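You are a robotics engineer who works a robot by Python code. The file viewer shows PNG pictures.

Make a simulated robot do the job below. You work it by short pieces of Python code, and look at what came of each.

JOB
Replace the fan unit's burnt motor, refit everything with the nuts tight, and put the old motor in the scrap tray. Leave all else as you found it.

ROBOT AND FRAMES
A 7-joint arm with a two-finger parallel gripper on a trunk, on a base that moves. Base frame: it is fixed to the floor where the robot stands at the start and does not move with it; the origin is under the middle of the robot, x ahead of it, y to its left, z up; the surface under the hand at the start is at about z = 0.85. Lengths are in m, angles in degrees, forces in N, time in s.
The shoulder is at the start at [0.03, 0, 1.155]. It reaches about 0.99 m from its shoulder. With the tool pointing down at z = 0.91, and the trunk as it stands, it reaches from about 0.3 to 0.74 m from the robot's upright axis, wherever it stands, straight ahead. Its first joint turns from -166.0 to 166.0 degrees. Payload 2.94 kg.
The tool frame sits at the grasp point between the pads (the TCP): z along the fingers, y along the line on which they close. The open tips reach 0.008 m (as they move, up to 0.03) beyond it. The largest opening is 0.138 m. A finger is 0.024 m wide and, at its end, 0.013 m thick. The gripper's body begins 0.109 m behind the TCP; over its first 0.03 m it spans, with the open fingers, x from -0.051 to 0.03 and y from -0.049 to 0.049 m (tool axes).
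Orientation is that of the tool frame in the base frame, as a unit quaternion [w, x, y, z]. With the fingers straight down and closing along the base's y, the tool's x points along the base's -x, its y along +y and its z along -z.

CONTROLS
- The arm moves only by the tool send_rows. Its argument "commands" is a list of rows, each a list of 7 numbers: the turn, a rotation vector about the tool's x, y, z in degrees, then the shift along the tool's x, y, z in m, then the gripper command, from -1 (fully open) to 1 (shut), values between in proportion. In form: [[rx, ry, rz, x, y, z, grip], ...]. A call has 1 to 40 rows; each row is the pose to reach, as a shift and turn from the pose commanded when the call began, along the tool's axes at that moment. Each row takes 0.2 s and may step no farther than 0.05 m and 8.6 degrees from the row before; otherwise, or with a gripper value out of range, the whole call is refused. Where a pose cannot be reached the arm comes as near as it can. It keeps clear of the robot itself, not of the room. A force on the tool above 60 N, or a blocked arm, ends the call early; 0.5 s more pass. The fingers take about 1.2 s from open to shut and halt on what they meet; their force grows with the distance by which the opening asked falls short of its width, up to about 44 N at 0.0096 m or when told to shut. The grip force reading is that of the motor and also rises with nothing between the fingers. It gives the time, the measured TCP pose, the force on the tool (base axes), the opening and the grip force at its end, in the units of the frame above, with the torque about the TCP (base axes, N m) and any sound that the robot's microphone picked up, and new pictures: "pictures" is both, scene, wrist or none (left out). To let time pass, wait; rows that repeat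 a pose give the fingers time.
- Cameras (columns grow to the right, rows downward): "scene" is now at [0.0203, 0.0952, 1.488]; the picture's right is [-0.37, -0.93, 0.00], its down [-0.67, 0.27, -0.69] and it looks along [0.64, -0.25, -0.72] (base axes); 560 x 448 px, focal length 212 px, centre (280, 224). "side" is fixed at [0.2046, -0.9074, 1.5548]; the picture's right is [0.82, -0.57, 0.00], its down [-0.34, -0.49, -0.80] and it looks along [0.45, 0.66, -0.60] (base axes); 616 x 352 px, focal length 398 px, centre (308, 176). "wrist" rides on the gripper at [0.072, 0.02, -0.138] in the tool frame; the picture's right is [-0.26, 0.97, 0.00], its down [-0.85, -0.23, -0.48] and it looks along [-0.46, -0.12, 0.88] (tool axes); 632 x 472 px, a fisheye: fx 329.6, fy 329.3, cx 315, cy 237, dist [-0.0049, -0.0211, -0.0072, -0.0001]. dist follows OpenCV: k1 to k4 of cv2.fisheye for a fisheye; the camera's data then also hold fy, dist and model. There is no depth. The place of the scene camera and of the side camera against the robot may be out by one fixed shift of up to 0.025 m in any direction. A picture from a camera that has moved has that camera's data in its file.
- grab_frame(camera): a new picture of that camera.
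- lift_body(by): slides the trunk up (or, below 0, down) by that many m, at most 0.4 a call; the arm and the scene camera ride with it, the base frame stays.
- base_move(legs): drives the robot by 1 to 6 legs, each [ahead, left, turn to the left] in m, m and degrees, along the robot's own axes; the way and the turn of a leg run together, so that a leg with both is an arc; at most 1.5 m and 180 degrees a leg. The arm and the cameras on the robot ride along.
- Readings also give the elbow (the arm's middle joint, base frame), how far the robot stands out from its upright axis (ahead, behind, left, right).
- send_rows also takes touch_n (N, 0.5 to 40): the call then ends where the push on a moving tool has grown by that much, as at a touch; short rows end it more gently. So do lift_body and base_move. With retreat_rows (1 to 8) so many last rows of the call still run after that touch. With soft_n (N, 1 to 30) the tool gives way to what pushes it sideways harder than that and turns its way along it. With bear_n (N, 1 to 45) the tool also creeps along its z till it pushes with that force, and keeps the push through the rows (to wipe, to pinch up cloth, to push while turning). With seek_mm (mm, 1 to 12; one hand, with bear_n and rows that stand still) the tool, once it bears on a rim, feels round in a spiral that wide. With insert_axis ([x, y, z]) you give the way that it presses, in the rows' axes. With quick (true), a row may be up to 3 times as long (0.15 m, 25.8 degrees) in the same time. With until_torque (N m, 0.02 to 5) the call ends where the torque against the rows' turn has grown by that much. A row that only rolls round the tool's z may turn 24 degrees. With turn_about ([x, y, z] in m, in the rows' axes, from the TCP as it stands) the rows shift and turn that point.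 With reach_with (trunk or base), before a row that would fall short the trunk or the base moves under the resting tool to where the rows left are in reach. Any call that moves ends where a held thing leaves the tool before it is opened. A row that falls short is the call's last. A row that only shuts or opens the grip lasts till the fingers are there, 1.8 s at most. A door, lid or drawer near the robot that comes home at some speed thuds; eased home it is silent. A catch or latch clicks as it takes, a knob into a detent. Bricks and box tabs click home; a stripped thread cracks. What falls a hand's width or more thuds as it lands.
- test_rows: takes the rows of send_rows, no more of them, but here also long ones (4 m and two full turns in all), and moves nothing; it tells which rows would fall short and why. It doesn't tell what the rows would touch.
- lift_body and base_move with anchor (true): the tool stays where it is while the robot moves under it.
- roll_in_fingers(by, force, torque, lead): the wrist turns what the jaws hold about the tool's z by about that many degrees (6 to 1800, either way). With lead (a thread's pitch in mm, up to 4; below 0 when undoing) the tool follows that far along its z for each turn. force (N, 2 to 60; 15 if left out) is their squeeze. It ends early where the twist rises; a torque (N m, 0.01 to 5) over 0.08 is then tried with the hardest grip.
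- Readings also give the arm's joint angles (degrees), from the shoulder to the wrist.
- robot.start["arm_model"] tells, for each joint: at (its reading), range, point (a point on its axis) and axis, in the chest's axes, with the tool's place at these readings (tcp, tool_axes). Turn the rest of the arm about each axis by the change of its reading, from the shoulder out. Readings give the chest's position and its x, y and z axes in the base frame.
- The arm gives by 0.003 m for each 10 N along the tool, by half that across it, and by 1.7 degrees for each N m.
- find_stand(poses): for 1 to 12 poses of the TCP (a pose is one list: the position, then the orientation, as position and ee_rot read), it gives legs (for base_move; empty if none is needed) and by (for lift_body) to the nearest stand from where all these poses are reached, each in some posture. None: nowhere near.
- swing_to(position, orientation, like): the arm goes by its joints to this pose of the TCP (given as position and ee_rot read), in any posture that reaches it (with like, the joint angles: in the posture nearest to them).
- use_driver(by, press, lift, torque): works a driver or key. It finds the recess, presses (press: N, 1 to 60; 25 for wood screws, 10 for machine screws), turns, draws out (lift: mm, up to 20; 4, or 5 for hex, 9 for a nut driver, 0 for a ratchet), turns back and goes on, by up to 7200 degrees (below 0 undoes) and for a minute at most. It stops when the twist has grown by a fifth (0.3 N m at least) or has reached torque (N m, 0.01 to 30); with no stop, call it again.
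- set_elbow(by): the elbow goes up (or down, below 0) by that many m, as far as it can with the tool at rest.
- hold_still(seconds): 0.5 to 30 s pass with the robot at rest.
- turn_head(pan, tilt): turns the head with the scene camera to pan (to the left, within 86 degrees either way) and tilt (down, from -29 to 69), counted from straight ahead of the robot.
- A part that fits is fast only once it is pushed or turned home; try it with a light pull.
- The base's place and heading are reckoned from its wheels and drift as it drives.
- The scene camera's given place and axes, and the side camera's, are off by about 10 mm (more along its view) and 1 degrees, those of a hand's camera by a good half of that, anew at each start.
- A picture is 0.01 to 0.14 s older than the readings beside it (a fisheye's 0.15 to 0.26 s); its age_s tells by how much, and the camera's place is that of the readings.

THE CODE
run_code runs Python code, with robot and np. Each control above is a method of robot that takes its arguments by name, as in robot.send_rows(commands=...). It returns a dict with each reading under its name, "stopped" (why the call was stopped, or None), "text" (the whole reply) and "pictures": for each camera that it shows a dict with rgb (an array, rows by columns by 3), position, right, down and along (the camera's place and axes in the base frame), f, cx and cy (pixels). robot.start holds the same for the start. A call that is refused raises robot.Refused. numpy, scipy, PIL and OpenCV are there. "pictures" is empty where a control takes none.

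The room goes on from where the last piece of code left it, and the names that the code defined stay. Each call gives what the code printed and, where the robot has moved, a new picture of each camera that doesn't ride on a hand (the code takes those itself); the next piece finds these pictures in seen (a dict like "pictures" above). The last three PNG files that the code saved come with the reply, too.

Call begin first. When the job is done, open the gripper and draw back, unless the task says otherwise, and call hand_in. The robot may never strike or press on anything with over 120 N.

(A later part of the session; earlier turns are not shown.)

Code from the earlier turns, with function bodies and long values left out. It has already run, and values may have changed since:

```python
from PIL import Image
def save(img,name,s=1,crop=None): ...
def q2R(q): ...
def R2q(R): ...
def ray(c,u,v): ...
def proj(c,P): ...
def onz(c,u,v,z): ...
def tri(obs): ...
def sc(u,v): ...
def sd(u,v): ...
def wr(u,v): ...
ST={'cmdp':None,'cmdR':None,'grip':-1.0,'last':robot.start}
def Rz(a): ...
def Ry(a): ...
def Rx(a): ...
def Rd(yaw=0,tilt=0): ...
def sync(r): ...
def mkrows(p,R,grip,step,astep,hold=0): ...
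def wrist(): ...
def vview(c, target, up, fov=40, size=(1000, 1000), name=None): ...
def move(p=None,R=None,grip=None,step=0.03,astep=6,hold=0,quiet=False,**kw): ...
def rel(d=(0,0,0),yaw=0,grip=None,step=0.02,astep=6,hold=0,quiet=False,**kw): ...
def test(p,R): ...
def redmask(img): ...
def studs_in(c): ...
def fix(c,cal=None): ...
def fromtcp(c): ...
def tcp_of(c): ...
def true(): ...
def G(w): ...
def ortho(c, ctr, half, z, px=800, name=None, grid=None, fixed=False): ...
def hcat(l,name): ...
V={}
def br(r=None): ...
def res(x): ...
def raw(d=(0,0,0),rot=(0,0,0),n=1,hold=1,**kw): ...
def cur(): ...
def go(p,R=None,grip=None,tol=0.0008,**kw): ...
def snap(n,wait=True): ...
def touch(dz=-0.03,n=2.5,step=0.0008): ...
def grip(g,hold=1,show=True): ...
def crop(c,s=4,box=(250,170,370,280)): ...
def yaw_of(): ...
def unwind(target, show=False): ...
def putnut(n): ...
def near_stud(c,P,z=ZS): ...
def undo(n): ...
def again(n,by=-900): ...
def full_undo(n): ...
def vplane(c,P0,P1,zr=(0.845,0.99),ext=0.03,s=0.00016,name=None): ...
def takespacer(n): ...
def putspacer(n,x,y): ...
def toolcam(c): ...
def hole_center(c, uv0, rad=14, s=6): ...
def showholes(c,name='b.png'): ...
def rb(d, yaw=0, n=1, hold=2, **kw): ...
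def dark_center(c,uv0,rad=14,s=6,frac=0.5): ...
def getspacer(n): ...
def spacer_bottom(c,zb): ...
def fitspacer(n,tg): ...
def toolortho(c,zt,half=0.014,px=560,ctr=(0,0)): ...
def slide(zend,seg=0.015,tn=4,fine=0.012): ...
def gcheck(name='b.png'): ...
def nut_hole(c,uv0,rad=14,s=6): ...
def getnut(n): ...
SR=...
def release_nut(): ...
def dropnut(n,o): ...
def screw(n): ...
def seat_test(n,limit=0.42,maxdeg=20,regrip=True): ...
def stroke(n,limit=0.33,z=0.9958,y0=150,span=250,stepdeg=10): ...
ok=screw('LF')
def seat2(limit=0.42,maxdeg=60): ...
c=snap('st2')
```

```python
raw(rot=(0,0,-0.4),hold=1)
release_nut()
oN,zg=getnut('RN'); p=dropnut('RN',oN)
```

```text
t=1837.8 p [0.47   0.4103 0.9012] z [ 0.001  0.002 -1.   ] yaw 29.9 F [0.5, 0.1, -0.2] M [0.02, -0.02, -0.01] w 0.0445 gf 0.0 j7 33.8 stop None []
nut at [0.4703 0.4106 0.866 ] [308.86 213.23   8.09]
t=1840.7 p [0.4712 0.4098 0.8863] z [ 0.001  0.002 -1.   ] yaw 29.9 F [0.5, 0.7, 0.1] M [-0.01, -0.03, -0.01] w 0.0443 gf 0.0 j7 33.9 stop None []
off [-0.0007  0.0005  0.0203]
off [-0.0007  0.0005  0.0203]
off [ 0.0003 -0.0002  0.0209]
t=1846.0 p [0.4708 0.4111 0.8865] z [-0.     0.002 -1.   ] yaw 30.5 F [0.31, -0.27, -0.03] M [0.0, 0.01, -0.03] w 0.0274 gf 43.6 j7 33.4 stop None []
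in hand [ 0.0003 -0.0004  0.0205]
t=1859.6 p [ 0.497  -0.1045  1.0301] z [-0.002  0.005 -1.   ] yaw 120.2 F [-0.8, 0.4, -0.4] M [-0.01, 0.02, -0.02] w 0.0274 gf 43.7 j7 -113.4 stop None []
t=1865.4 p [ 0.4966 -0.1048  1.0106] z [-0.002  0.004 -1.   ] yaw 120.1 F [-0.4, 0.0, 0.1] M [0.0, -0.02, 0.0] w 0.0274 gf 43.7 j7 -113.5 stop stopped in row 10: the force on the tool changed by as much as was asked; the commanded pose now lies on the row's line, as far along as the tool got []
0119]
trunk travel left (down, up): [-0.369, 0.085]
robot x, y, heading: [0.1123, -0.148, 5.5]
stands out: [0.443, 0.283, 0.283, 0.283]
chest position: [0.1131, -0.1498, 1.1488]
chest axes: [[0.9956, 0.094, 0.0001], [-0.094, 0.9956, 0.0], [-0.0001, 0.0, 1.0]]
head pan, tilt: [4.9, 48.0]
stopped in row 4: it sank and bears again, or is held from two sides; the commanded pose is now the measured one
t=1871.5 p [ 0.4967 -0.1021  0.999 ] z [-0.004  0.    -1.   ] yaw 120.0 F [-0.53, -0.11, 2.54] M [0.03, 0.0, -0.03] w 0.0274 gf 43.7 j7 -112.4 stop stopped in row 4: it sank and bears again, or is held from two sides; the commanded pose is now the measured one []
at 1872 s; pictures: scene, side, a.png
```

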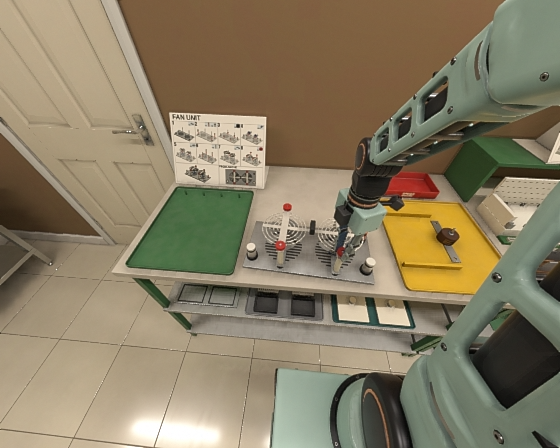

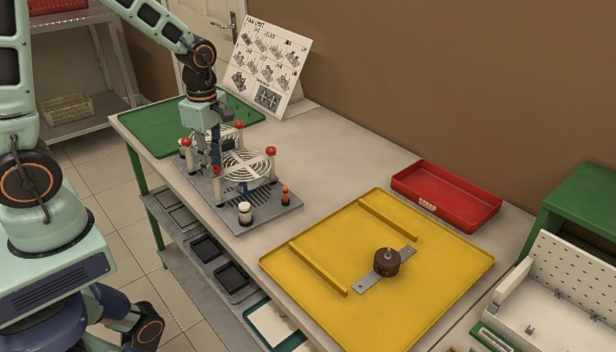

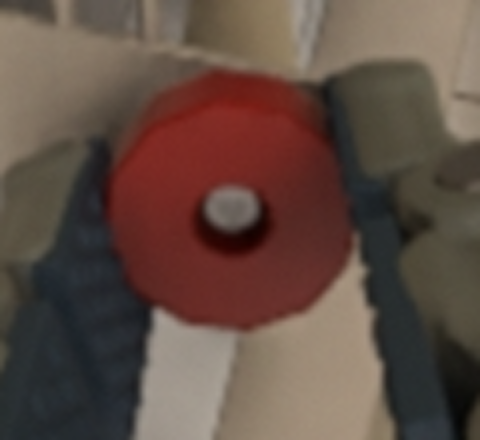

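```python
def grip_flats():
    for i in range(4):
        grip(G(0.032),show=False); grip(1,show=False)
        w=ST['last']['gripper_width']
        if w<0.0286: return w
        grip(G(0.04),show=False); raw(rot=(0,0,28 if w>0.0297 else 12),n=3)
    grip(G(0.032),show=False); grip(1,show=False); return ST['last']['gripper_width']
def stroke(n,limit=0.45,z=0.9955,y0=150,span=250,stepdeg=10):
    if ST['last']['gripper_width']<0.038: grip(G(0.042),show=False)
    ST['grip']=G(0.042)
    d=(y0-yaw_of())%360
    if ST['last']['joint angles'][6]-d*0.95<-168: d-=360
    if abs(d)>1: raw(rot=(0,0,-d),n=int(np.ceil(abs(d)/18)))
    go([SR[n][0],SR[n][1],z],Rd(y0))
    print('width',grip_flats())
    a=0; log=[]; hit=False
    while a<span:
        m=np.mean([x[1] for x in log[-3:]]) if log else 0.1
        da=stepdeg if m<0.05 else (4 if m<0.13 else 1.2)
        r=raw((0,0,da/360*0.001),rot=(0,0,da),n=max(1,int(da/5)),hold=2,until_torque=0.35); a+=da
        m=r['moment'][2]; log.append((round(a),m))
        if 'sound' in r['text'] or 'crack' in r['text']: print(r['text']); hit=True; break
        if r['stopped'] or m>0.36:
            r=robot.hold_still(seconds=0.6); ST['last']=r; log.append(('hold',r['moment'][2]))
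            if r['moment'][2]>0.42: hit=True; break
        if r['joint angles'][6]>165: break
    print(log); br()
    return hit,log
ok=screw('RN'); print(ok)
```

```text
[[ 0.497  -0.1019  0.9995  2.54   -0.14    2.36    0.01  ]
 [ 0.4981 -0.1023  0.9996  5.03   -1.76    2.06    0.05  ]
 [ 0.4992 -0.1031  0.9989  4.7    -3.59    1.6     0.03  ]
 [ 0.5002 -0.1042  0.9982  4.5    -4.7     1.54   -0.01  ]
 [ 0.499  -0.1058  0.9979  4.44   -6.26    1.93    0.03  ]
 [ 0.4983 -0.1063  0.9986  3.42   -8.44   -0.76    0.03  ]
 [ 0.4976 -0.1065  0.9989  1.63   -9.44   -0.02   -0.02  ]]
t=1882.7 p [ 0.4976 -0.1065  0.9989] z [-0.001 -0.008 -1.   ] yaw -90.4 F [2.4, -10.13, -5.07] M [-0.25, -0.12, -0.01] w 0.0274 gf 43.6 j7 93.5 stop None []
t=1890.0 p [ 0.4984 -0.1038  0.9984] z [-0.002 -0.002 -1.   ] yaw 60.1 F [0.1, -0.4, 0.1] M [0.01, -0.03, -0.01] w 0.0415 gf 0.6 j7 -53.6 stop None []
: 1060.0
strokes: 7
t=1946.1 p [ 0.4974 -0.1037  0.9945] z [ 0.018  0.005 -1.   ] yaw -100.2 F [0.23, -0.03, -0.07] M [-0.01, 0.02, -0.04] w 0.0442 gf 0.1 j7 103.9 stop None []
t=1950.8 p [ 0.4975 -0.1044  0.9951] z [ 0.001 -0.005 -1.   ] yaw 150.2 F [-0.4, 0.9, 0.6] M [0.02, -0.01, 0.0] w 0.041 gf 0.1 j7 -139.1 stop None []
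width 0.0281
[(4, -0.02), (14, 0.05), (24, -0.03), (34, 0.01), (44, 0.04), (54, 0.04), (64, 0.01), (74, -0.02), (84, 0.04), (94, 0.01), (104, -0.03), (114, 0.02), (124, 0.01), (134, 0.04), (144, 0.09), (154, 0.06), (158, 0.08), (162, 0.13), (166, 0.06), (170, 0.06), (174, 0.12), (178, 0.1), (182, 0.13), (186, 0.13), (190, 0.17), (191, 0.14), (192, 0.15), (194, 0.13), (195, 0.19), (196, 0.12), (197, 0.19), (198, 0.17), (200, 0.19), (201, 0.14), (202, 0.12), (203, 0.1), (207, 0.18), (208, 0.13), (210, 0.1), (211, 0.11), (215, 0.14), (219, 0.09), (223, 0.18), (224, 0.12), (225, 0.15), (226, 0.13), (228, 0.14), (229, 0.18), (230, 0.14), (231, 0.16), (232, 0.23), (234, 0.13), (235, 0.17), (236, 0.14), (237, 0.1), (238, 0.21), (240, 0.13), (241, 0.13), (242, 0.18), (243, 0.22), (244, 0.15), (246, 0.15), (247, 0.24), (248, 0.16), (249, 0.18), (250, 0.14)]
t=2013.4 p [ 0.4975 -0.1022  0.9947] z [ 0.002 -0.009 -1.   ] yaw -139.7 F [2.46, 2.38, -3.19] M [-0.05, -0.03, 0.14] w 0.0281 gf 43.9 j7 143.5 stop None []
t=2021.0 p [ 0.4977 -0.1019  0.9962] z [ 0.003 -0.006 -1.   ] yaw 149.8 F [-0.3, -0.3, -0.7] M [0.03, 0.01, 0.0] w 0.0417 gf 0.1 j7 -138.1 stop None []
width 0.0279
[(4, 0.15), (5, 0.11), (6, 0.16), (8, 0.19), (9, 0.24), (10, 0.21), (11, 0.1), (12, 0.12), (14, 0.12), (18, 0.16), (19, 0.17), (20, 0.11), (21, 0.14), (22, 0.17), (24, 0.15), (25, 0.18), (26, 0.14), (27, 0.15), (28, 0.12), (30, 0.16), (31, 0.16), (32, 0.19), (33, 0.19), (34, 0.16), (36, 0.15), (37, 0.18), (38, 0.23), (39, 0.2), (40, 0.19), (42, 0.13), (43, 0.17), (44, 0.16), (45, 0.16), (46, 0.23), (48, 0.16), (49, 0.19), (50, 0.19), (51, 0.22), (52, 0.18), (54, 0.22), (55, 0.4), ('hold', 0.15), (56, 0.2), (57, 0.27), (58, 0.07), ('hold', 0.02), (62, 0.01), ('hold', 0.04), (72, 0.03), ('hold', 0.06), (82, 0.1),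 ('hold', 0.1), (86, 0.16), ('hold', 0.14), (88, 0.01), ('hold', 0.05), (92, 0.08), ('hold', 0.19), (96, 0.18), ('hold', 0.09), (97, 0.09), ('hold', 0.11), (101, 0.04), ('hold', 0.13), (105, 0.09), ('hold', 0.09), (109, 0.16), ('hold', 0.13), (113, 0.1), ('hold', 0.08), (117, 0.21), ('hold', 0.14), (118, 0.11), ('hold', 0.1), (122, 0.07), ('hold', 0.14), (126, 0.1), ('hold', 0.16), (127, 0.06), ('hold', 0.17), (128, 0.05), ('hold', 0.09), (132, 0.18), ('hold', 0.12), (134, 0.11), ('hold', 0.14), (138, 0.1), ('hold', 0.14), (142, 0.15), ('hold', 0.14), (143, 0.19), ('hold', 0.13), (144, 0.09), ('hold', 0.06), (148, 0.17), ('hold', 0.04), (152, 0.12), ('hold', 0.13), (156, 0.07), ('hold', 0.15), (160, 0.13), ('hold', 0.15), (161, 0.17), ('hold', 0.15), (162, 0.02), ('hold', 0.18), (166, 0.13), ('hold', 0.13), (168, 0.1), ('hold', 0.08), (172, 0.12), ('hold', 0.27), (173, 0.21), ('hold', 0.13), (174, 0.13), ('hold', 0.07), (178, 0.07), ('hold', 0.08), (182, 0.21), ('hold', 0.13), (183, 0.15), ('hold', 0.06), (187, 0.19), ('hold', 0.14), (188, 0.61), ('hold', 0.46)]
t=2145.5 p [ 0.4983 -0.1035  0.9957] z [ 0.002  0.001 -1.   ] yaw 28.2 F [-0.17, -0.59, 2.77] M [0.05, -0.07, 0.46] w 0.0279 gf 43.2 j7 -20.9 stop None []
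True
at 2146 s; pictures: scene, side, a.png
```

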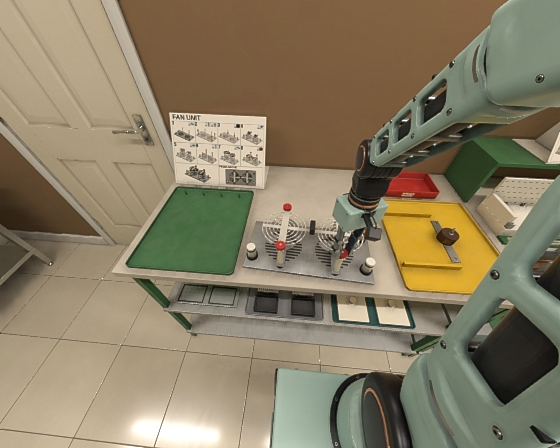

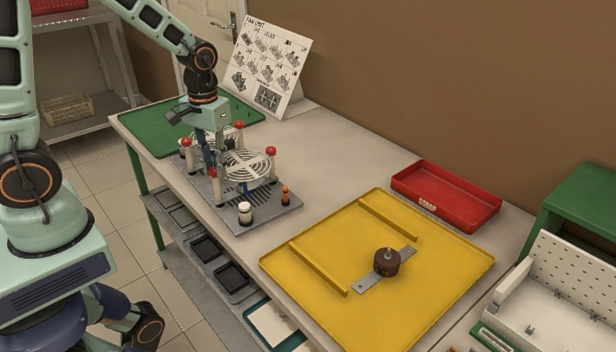

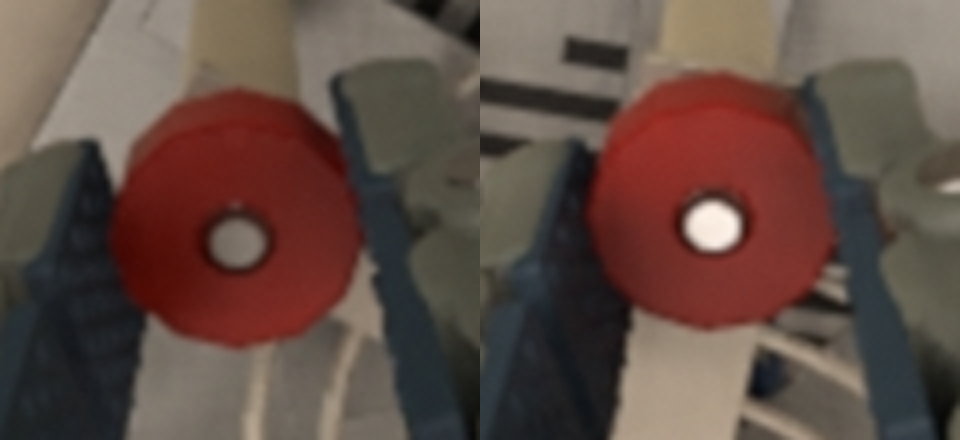

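```python
seat2(maxdeg=20)
raw(rot=(0,0,-0.4),hold=1)
release_nut()
x,y=SR['LN']
move([x,y,1.05],Rd(-15),grip=G(0.044),quiet=True)
go([x,y,1.02],Rd(-15)); go([x,y,0.9955],Rd(-15),step=0.005)
print(grip_flats()); br()
seat2(maxdeg=50)
```

```text
[(1, 0.85, 0.84, 0.0285)]
t=2147.3 p [ 0.4981 -0.1035  0.9961] z [ 0.002  0.004 -1.   ] yaw 27.5 F [-0.21, -0.64, 2.97] M [-0.01, 0.02, 0.84] w 0.0285 gf 44.1 j7 -20.4 stop None []
t=2155.9 p [0.4924 0.0729 1.0184] z [ 0.003  0.002 -1.   ] yaw -15.0 F [0.3, 0.5, 0.5] M [0.02, 0.04, 0.0] w 0.0439 gf 0.0 j7 50.1 stop None []
t=2158.3 p [0.4908 0.0718 0.9954] z [ 0.     0.003 -1.   ] yaw -15.2 F [-0.9, 0.9, 0.0] M [-0.02, -0.01, 0.0] w 0.0439 gf 0.1 j7 50.6 stop None []
0.0283
t=2174.3 p [0.4912 0.0718 0.9959] z [-0.008  0.002 -1.   ] yaw -83.0 F [-2.26, -0.05, 0.04] M [-0.01, 0.04, 0.11] w 0.0283 gf 43.0 j7 113.8 stop None []
[(1, 0.35, 0.35, 0.0283), (2, 0.62, 0.62, 0.029)]
t=2176.9 p [0.491  0.0724 0.9964] z [-0.006 -0.    -1.   ] yaw -83.8 F [-2.42, -0.61, 0.11] M [0.03, 0.31, 0.62] w 0.029 gf 44.1 j7 114.9 stop None []
at 2177 s; pictures: scene, side
```

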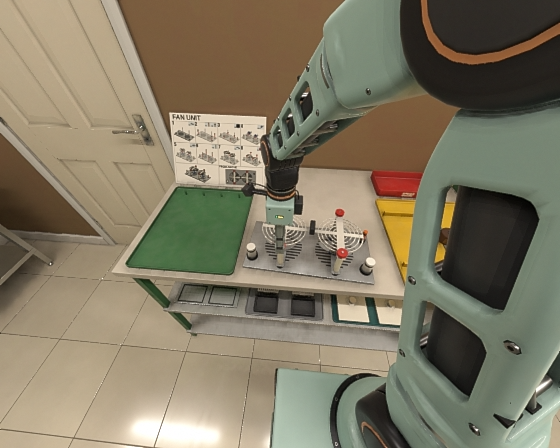

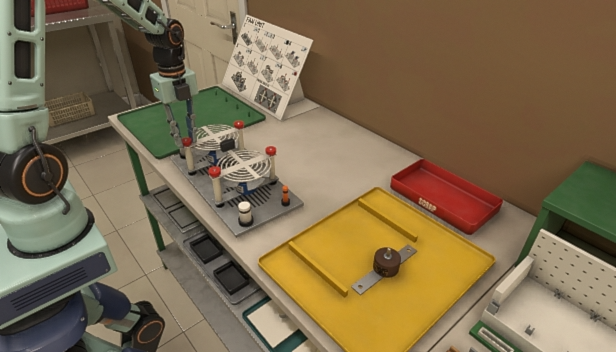

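```python
raw(rot=(0,0,-0.6),hold=1)
release_nut()
move([0.55,0.0,1.08],Rd(10,0),grip=-1,quiet=True)
go([0.55,0.0,1.08],Rd(10,18)); c=snap('fin1')
hcat([V['H']['rgb'],c['rgb']],'a.png'); save(np.array(Image.open('a.png')),'a.png',1.4)
move([0.70,-0.20,1.10],Rd(0,20),quiet=True)
move([0.84,-0.36,1.08],Rd(0,30)); c1=snap('sc1')
move([0.80,-0.44,1.10],Rd(-10,22)); c2=snap('sc2')
save(c1,'b.png',2)
Image.fromarray(np.concatenate([np.concatenate([ortho(cc,(1.01,-0.41),(0.12,0.18),z,720,None,0.05) for cc in (c1,c2)],1) for z in (0.853,0.89)],0)).save('c.png')
```

```text
t=2186.2 p [0.5503 0.0007 1.0796] z [ 0.306  0.058 -0.95 ] yaw 10.1 F [1.3, -0.4, 0.0] M [0.01, 0.03, 0.03] w 0.1379 gf 0.1 j7 16.2 stop None []
t=2191.2 p [ 0.8398 -0.3585  1.0773] z [ 0.499  0.003 -0.867] yaw 0.2 F [0.3, -0.4, 0.7] M [0.04, -0.05, 0.0] w 0.1379 gf 0.2 j7 -30.5 stop None []
t=2192.8 p [ 0.8016 -0.4392  1.1002] z [ 0.369 -0.063 -0.927] yaw -9.9 F [-0.5, -0.5, -0.4] M [0.0, 0.01, 0.0] w 0.1379 gf 0.0 j7 -22.2 stop None []
at 2193 s; pictures: scene, side, a.png, b.png, c.png
```

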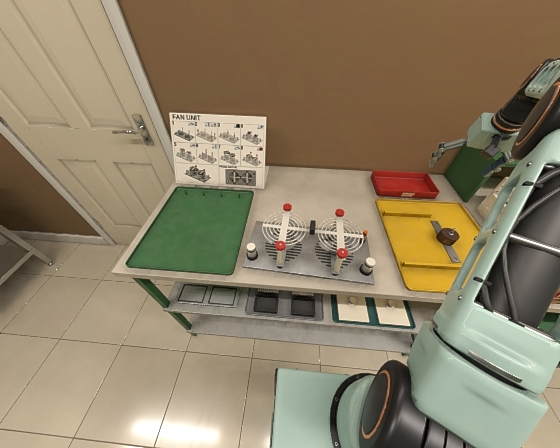

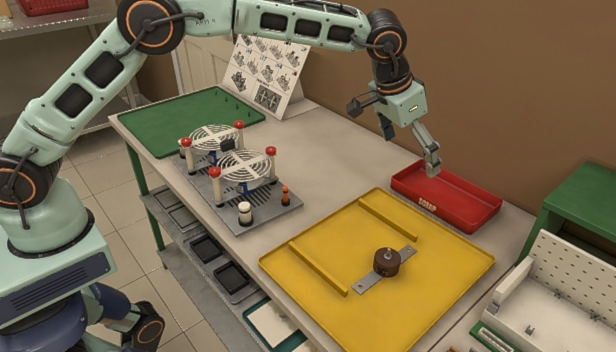

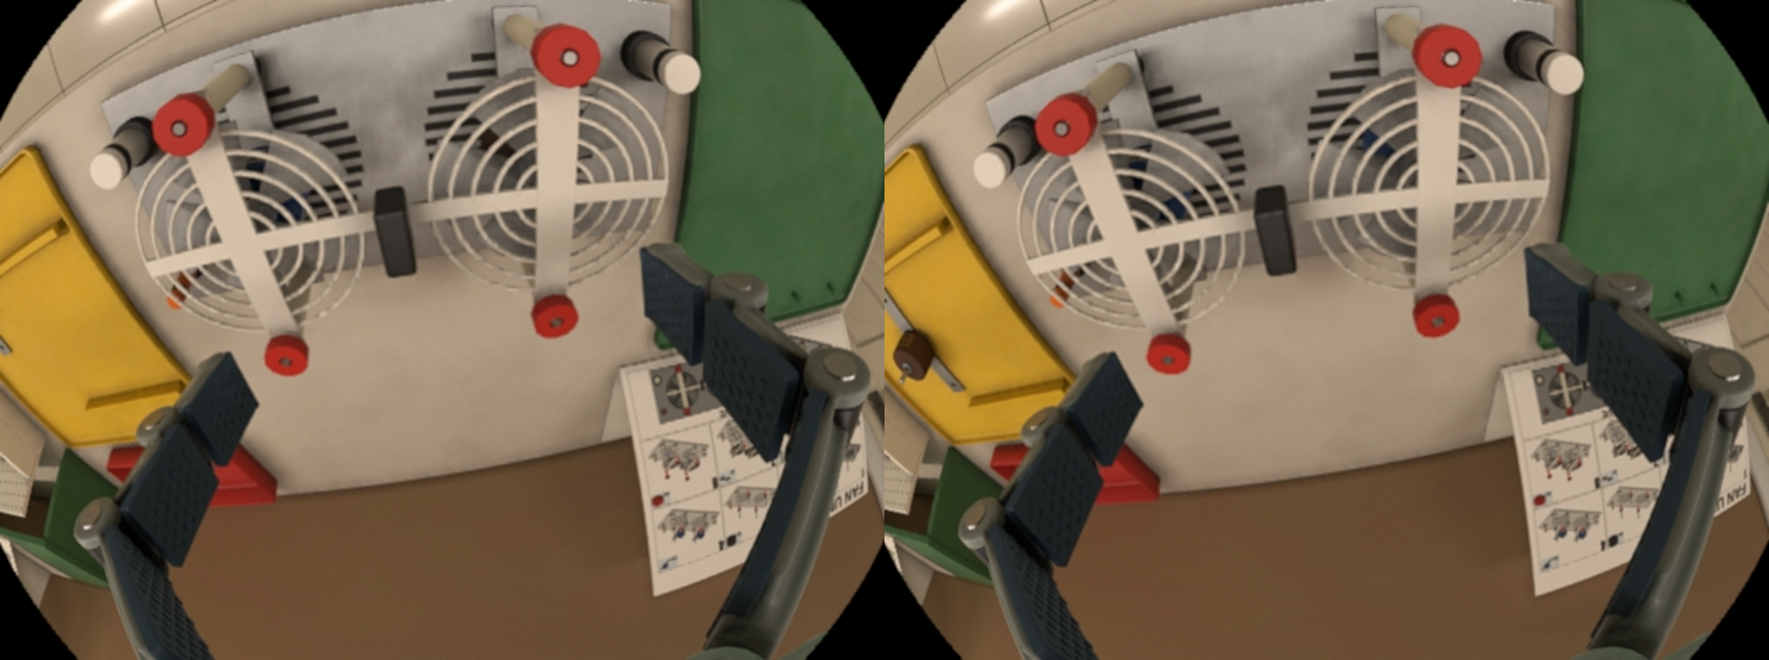

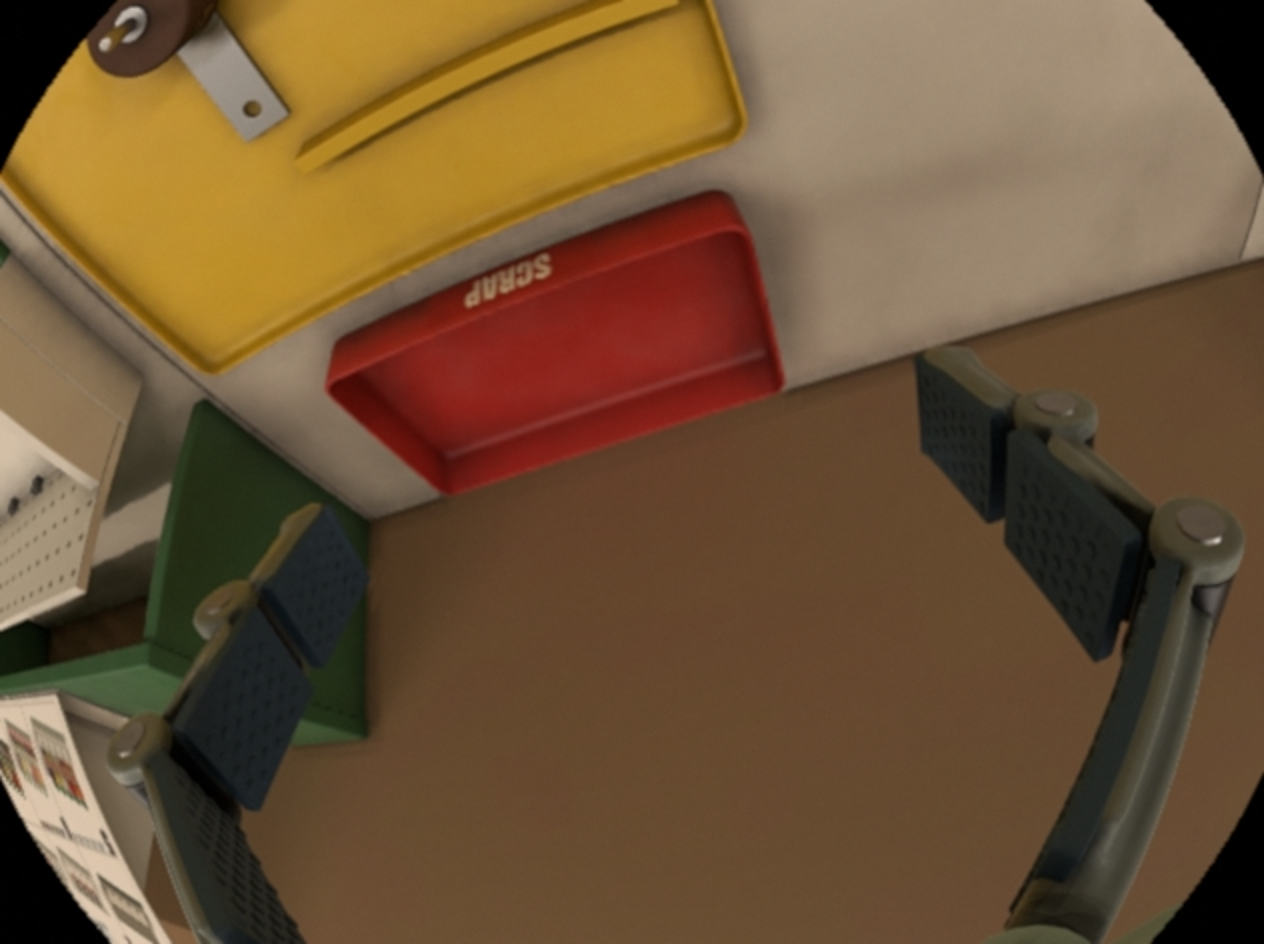

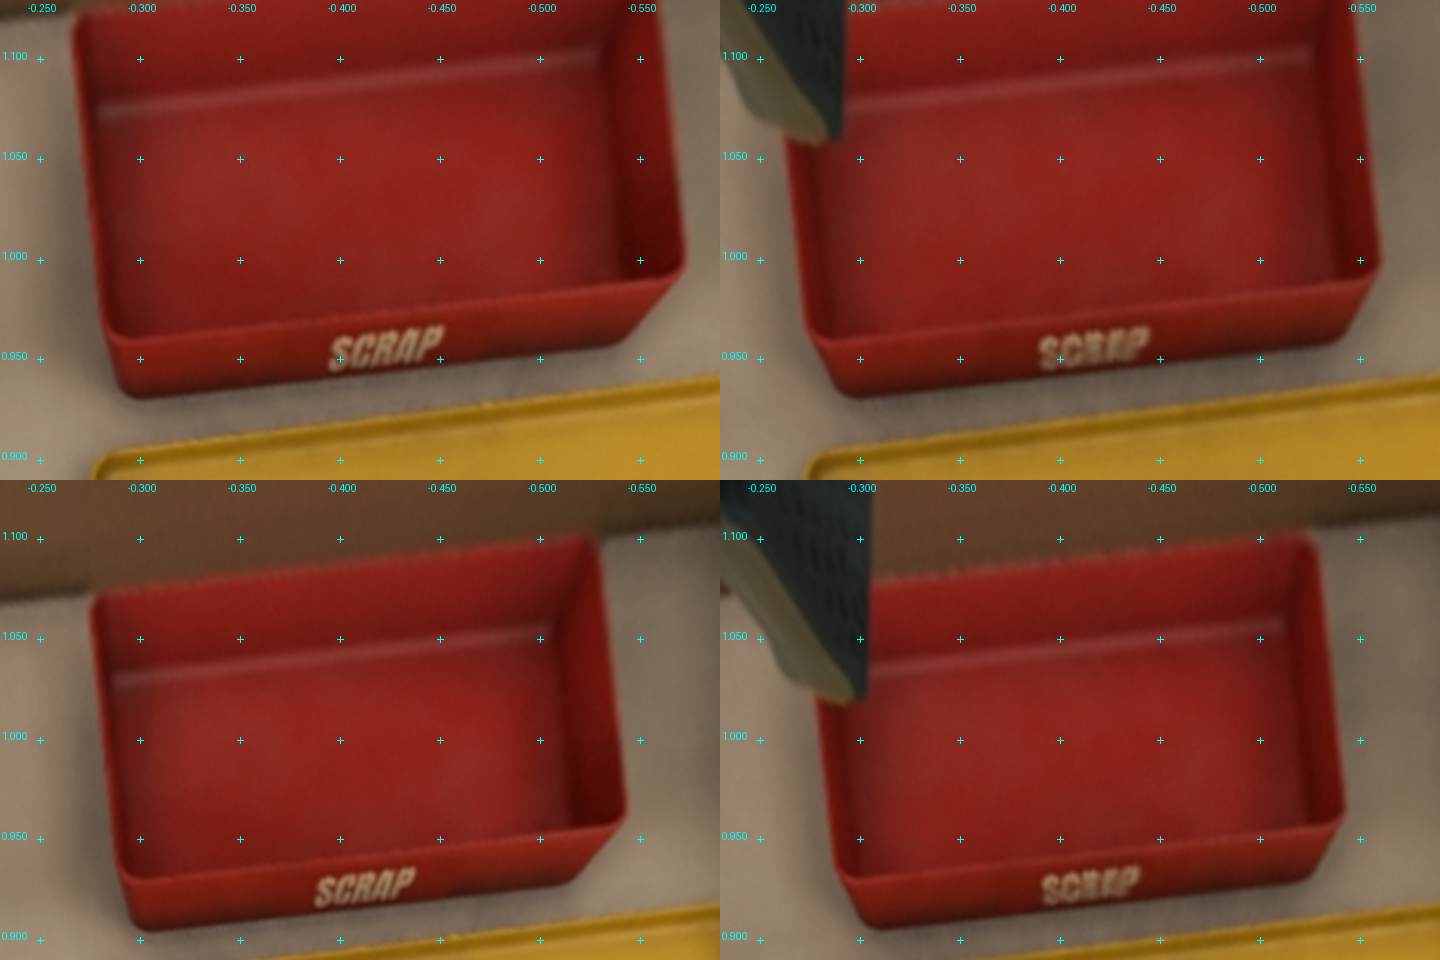

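```python
OM=np.array([0.7136,-0.5026,0.880]); Rg=Rd(5.7-90,42)
pg=OM-0.015*Rg[:,2]
move([0.72,-0.44,1.07],Rd(-40,15),grip=G(0.078),quiet=True)
test(pg+[0,0,0.10],Rg)
move(pg+[0,0,0.10],Rg,quiet=True)
test(pg,Rg)
go(pg+[0,0,0.06],Rg,step=0.01); print(ST['last']['joint angles'],ST['last']['elbow'])
c=snap('om2'); save(c,'a.png',2); ortho(c,OM,0.11,0.857,800,'b.png',0.02);
```

```text
every row is in reach
every row is in reach
t=2199.1 p [ 0.7127 -0.4926  0.9505] z [ 0.066 -0.666 -0.743] yaw -84.2 F [-0.2, -0.2, 0.0] M [-0.02, 0.02, 0.01] w 0.0783 gf 0.2 j7 70.6 stop None []
[-8.0, 60.2, -49.7, 83.2, 3.1, 33.3, 70.6] [0.4606, -0.0975, 1.3087]
at 2200 s; pictures: scene, side, a.png, b.png
```

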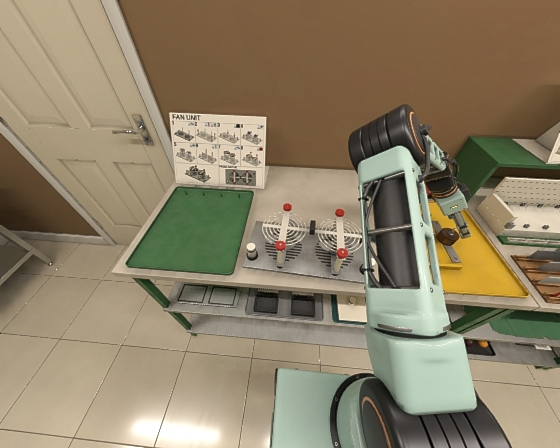

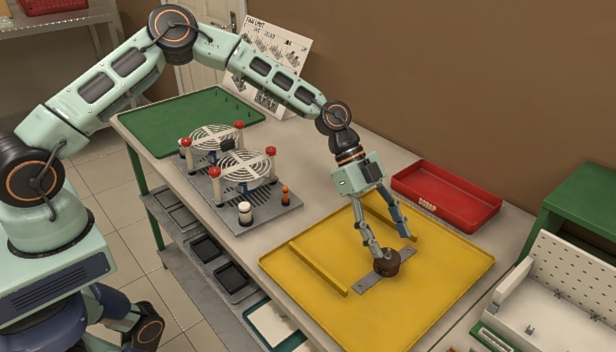

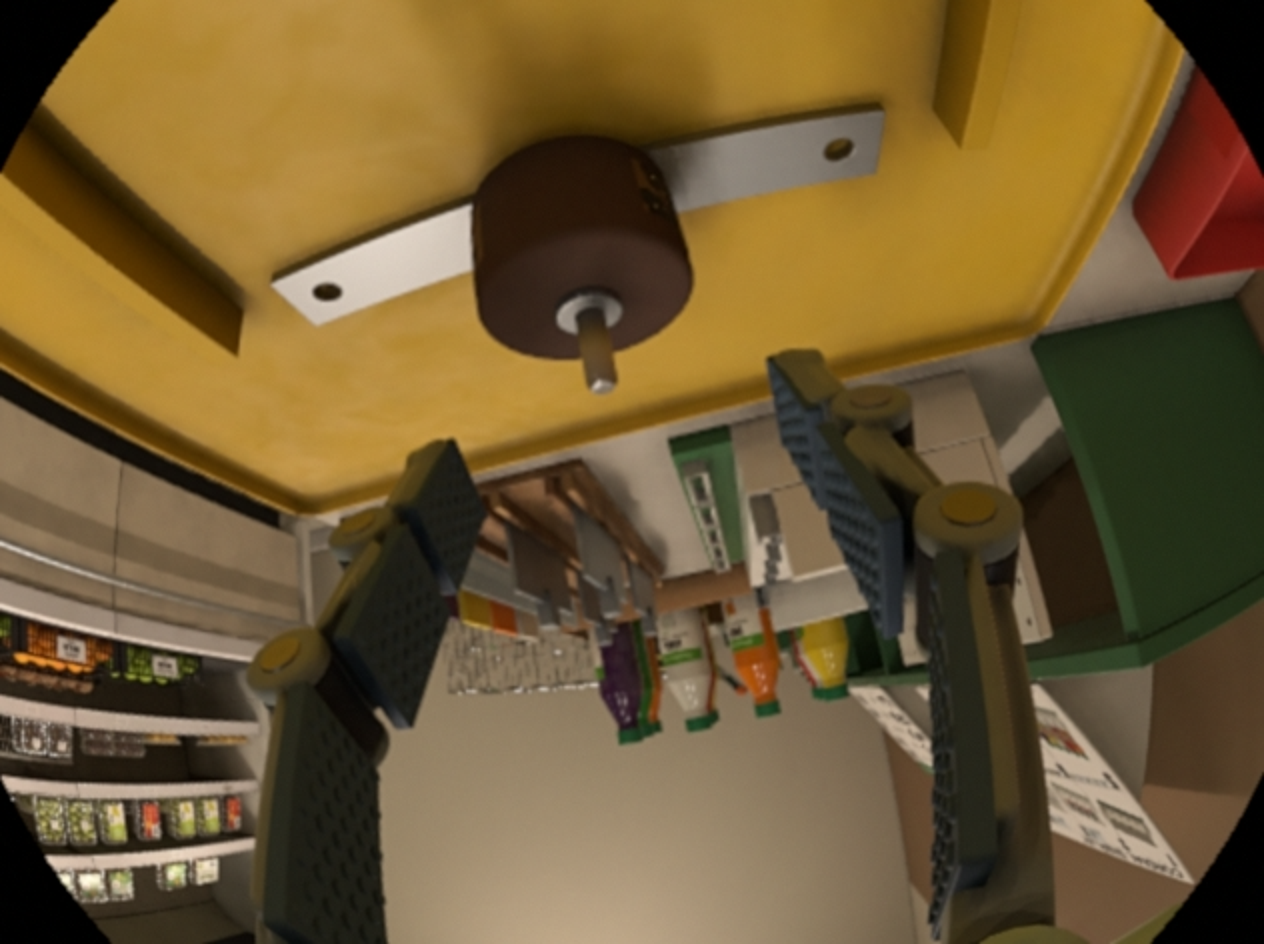

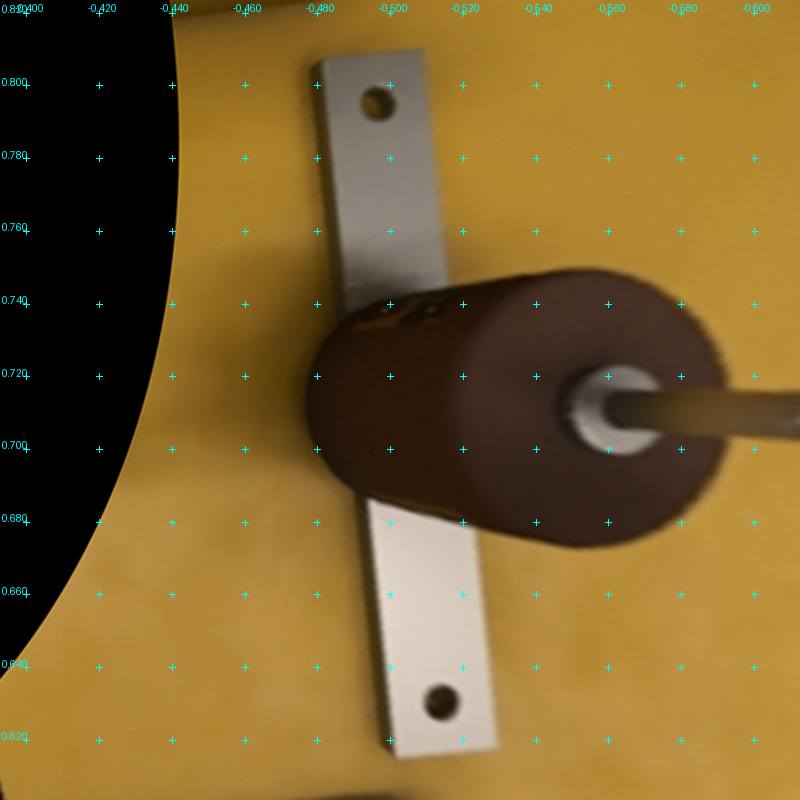

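```python
OM=np.array([0.7130,-0.5035,0.880]); pg=OM-0.015*Rg[:,2]
r=move(pg+[0,0,0.012],Rg,step=0.004,touch_n=4)
if not r['stopped']: r=move(pg,Rg,step=0.001,touch_n=3,hold=1)
grip(G(0.06),show=False); grip(1)
ZOM=cur()[0][2]
r=rb((0,0,0.03),n=8,hold=3); br(r)
c=snap('om3'); save(c,'a.png',2)
```

```text
t=2202.5 p [ 0.7122 -0.4944  0.902 ] z [ 0.066 -0.666 -0.743] yaw -84.3 F [0.5, 0.4, -0.3] M [0.01, 0.0, -0.03] w 0.0775 gf 0.0 j7 72.6 stop None []
t=2205.0 p [ 0.7101 -0.4933  0.8931] z [ 0.067 -0.666 -0.743] yaw -84.2 F [-0.2, 0.1, 0.0] M [-0.03, -0.01, 0.02] w 0.0781 gf 0.3 j7 73.2 stop None []
t=2207.8 p [ 0.71   -0.4931  0.8927] z [ 0.067 -0.666 -0.743] yaw -84.2 F [-0.39, 0.75, 0.03] M [0.05, -0.13, 0.01] w 0.0576 gf 43.1 j7 73.2 stop None []
t=2210.1 p [ 0.7112 -0.4932  0.9209] z [ 0.067 -0.664 -0.745] yaw -84.2 F [0.07, 0.44, -4.72] M [0.05, -0.04, 0.02] w 0.0576 gf 42.6 j7 71.6 stop None []
at 2211 s; pictures: scene, side, a.png
```

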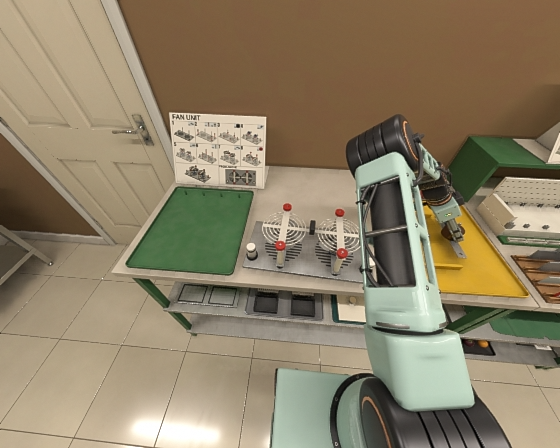

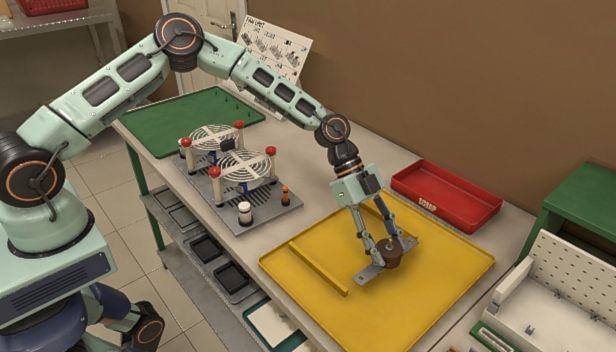

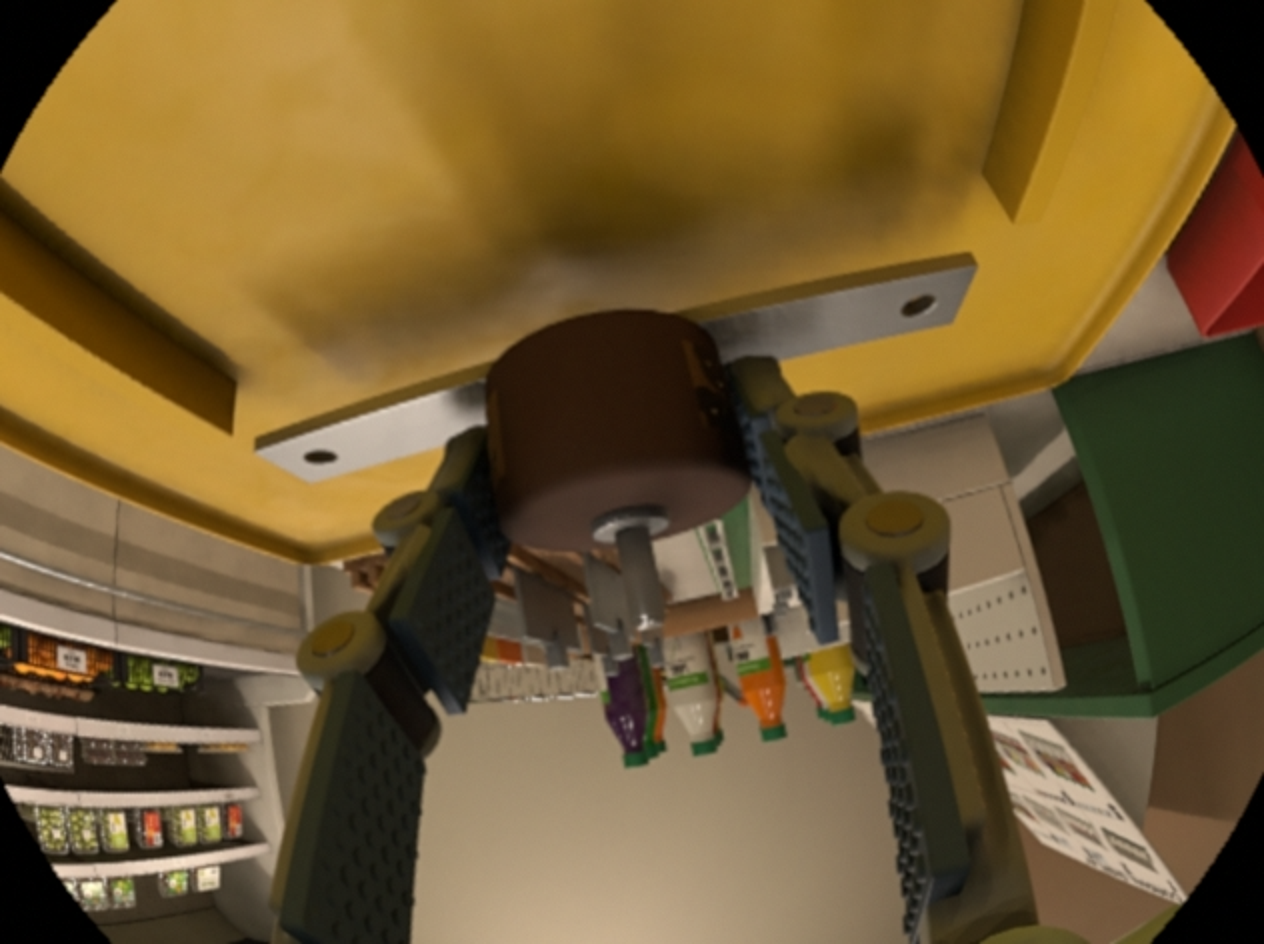

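```python
rb((0,0,0.14),n=8)
Rs=Rd(6.2,42)
test([0.80,-0.30,1.07],Rs)
move([0.80,-0.30,1.07],Rs,step=0.015,astep=4)
move([0.81,-0.14,1.07],Rs,step=0.02)
r=robot.base_move(legs=[[0.0,-0.25,0]]); ST['last']=r; print(r['text'])
c=snap('sc3'); save(c,'a.png',2)
ortho(c,(1.01,-0.41),(0.13,0.19),0.89,900,'b.png',0.05);
```

```text
every row is in reach
t=2217.8 p [ 0.8006 -0.3008  1.0707] z [ 0.668  0.071 -0.741] yaw 5.9 F [0.7, 0.3, -4.6] M [-0.01, 0.04, -0.01] w 0.0576 gf 42.6 j7 -24.6 stop None []
t=2220.0 p [ 0.8104 -0.1381  1.0696] z [ 0.667  0.074 -0.741] yaw 6.2 F [0.7, 0.0, -4.1] M [-0.01, 0.08, 0.01] w 0.0576 gf 42.9 j7 -3.2 stop None []
time_s: 2222.7
position: [0.8346, -0.3867, 1.0694]
ee_rot: [0.358, -0.048, 0.932, 0.02]
ft_force: [0.4, -0.4, -5.5]
moment: [-0.02, 0.06, -0.01]
gripper_width: 0.0576
gripper_force: 42.9
joint angles: [19.4, 26.7, 15.9, 101.6, -5.8, 10.8, -3.3]
elbow: [0.3547, -0.4304, 1.4533]
trunk travel left (down, up): [-0.369, 0.085]
robot x, y, heading: [0.1319, -0.3957, 5.4]
stands out: [0.725, 0.283, 0.283, 0.283]
chest position: [0.1367, -0.3936, 1.1492]
chest axes: [[0.9961, 0.0882, -0.0005], [-0.0882, 0.9961, -0.0003], [0.0005, 0.0004, 1.0]]
head pan, tilt: [4.9, 48.0]
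at 2223 s; pictures: scene, side, a.png, b.png
```

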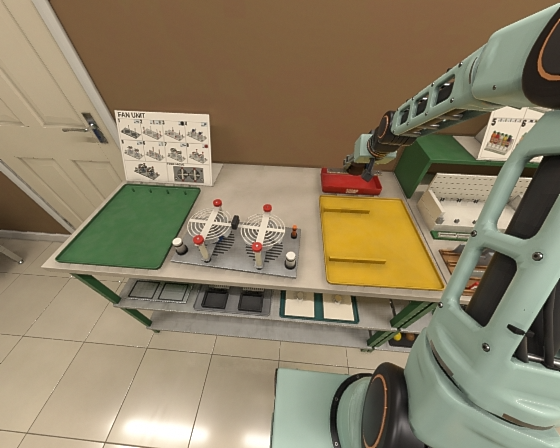

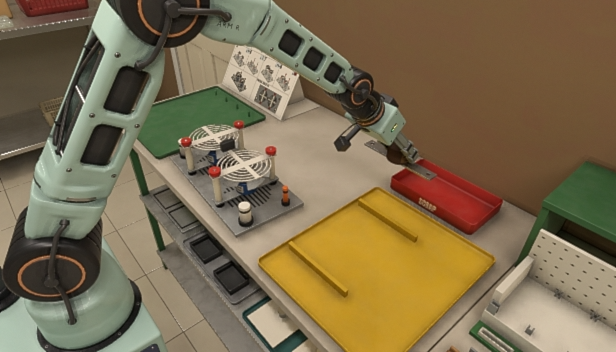

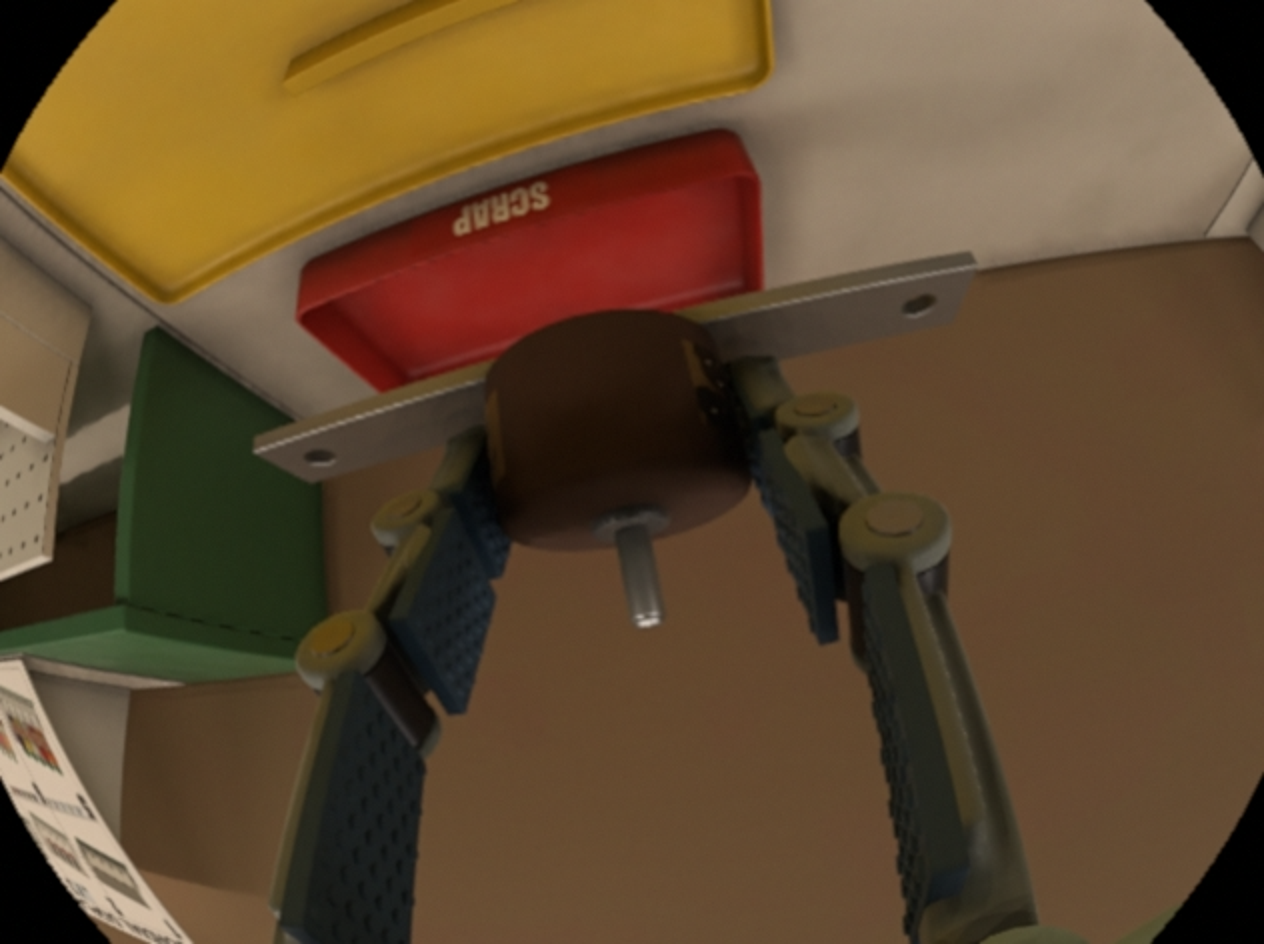

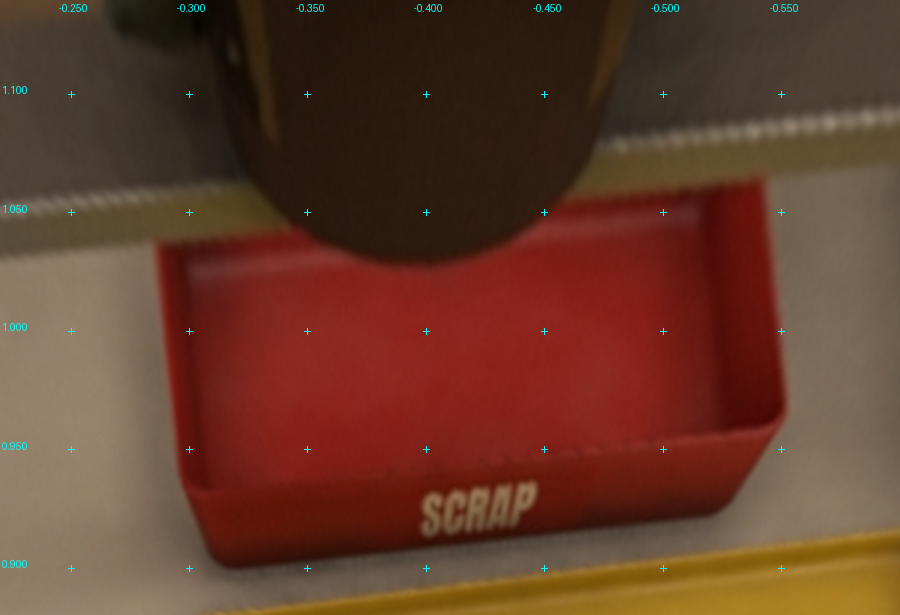

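```python
Rs=Rd(6.4,42)
test([1.005,-0.419,0.96],Rs); test([1.005,-0.419,0.888],Rs)
move([0.97,-0.415,1.0],Rs,step=0.015)
go([1.005,-0.419,0.955],Rs,step=0.008)
c=snap('sc4'); save(c,'a.png',2); test([1.005,-0.419,0.888],Rs)
```

```text
every row is in reach
every row is in reach
t=2226.0 p [ 0.9693 -0.4128  0.9993] z [ 0.661  0.079 -0.746] yaw 6.6 F [0.1, -0.1, -4.5] M [0.02, 0.04, 0.01] w 0.0576 gf 43.3 j7 -7.5 stop None []
t=2230.4 p [ 1.0048 -0.4194  0.9552] z [ 0.665  0.075 -0.743] yaw 6.6 F [-0.3, -0.2, -4.8] M [-0.01, 0.03, -0.01] w 0.0576 gf 43.1 j7 -8.9 stop None []
every row is in reach
at 2231 s; pictures: scene, side, a.png
```

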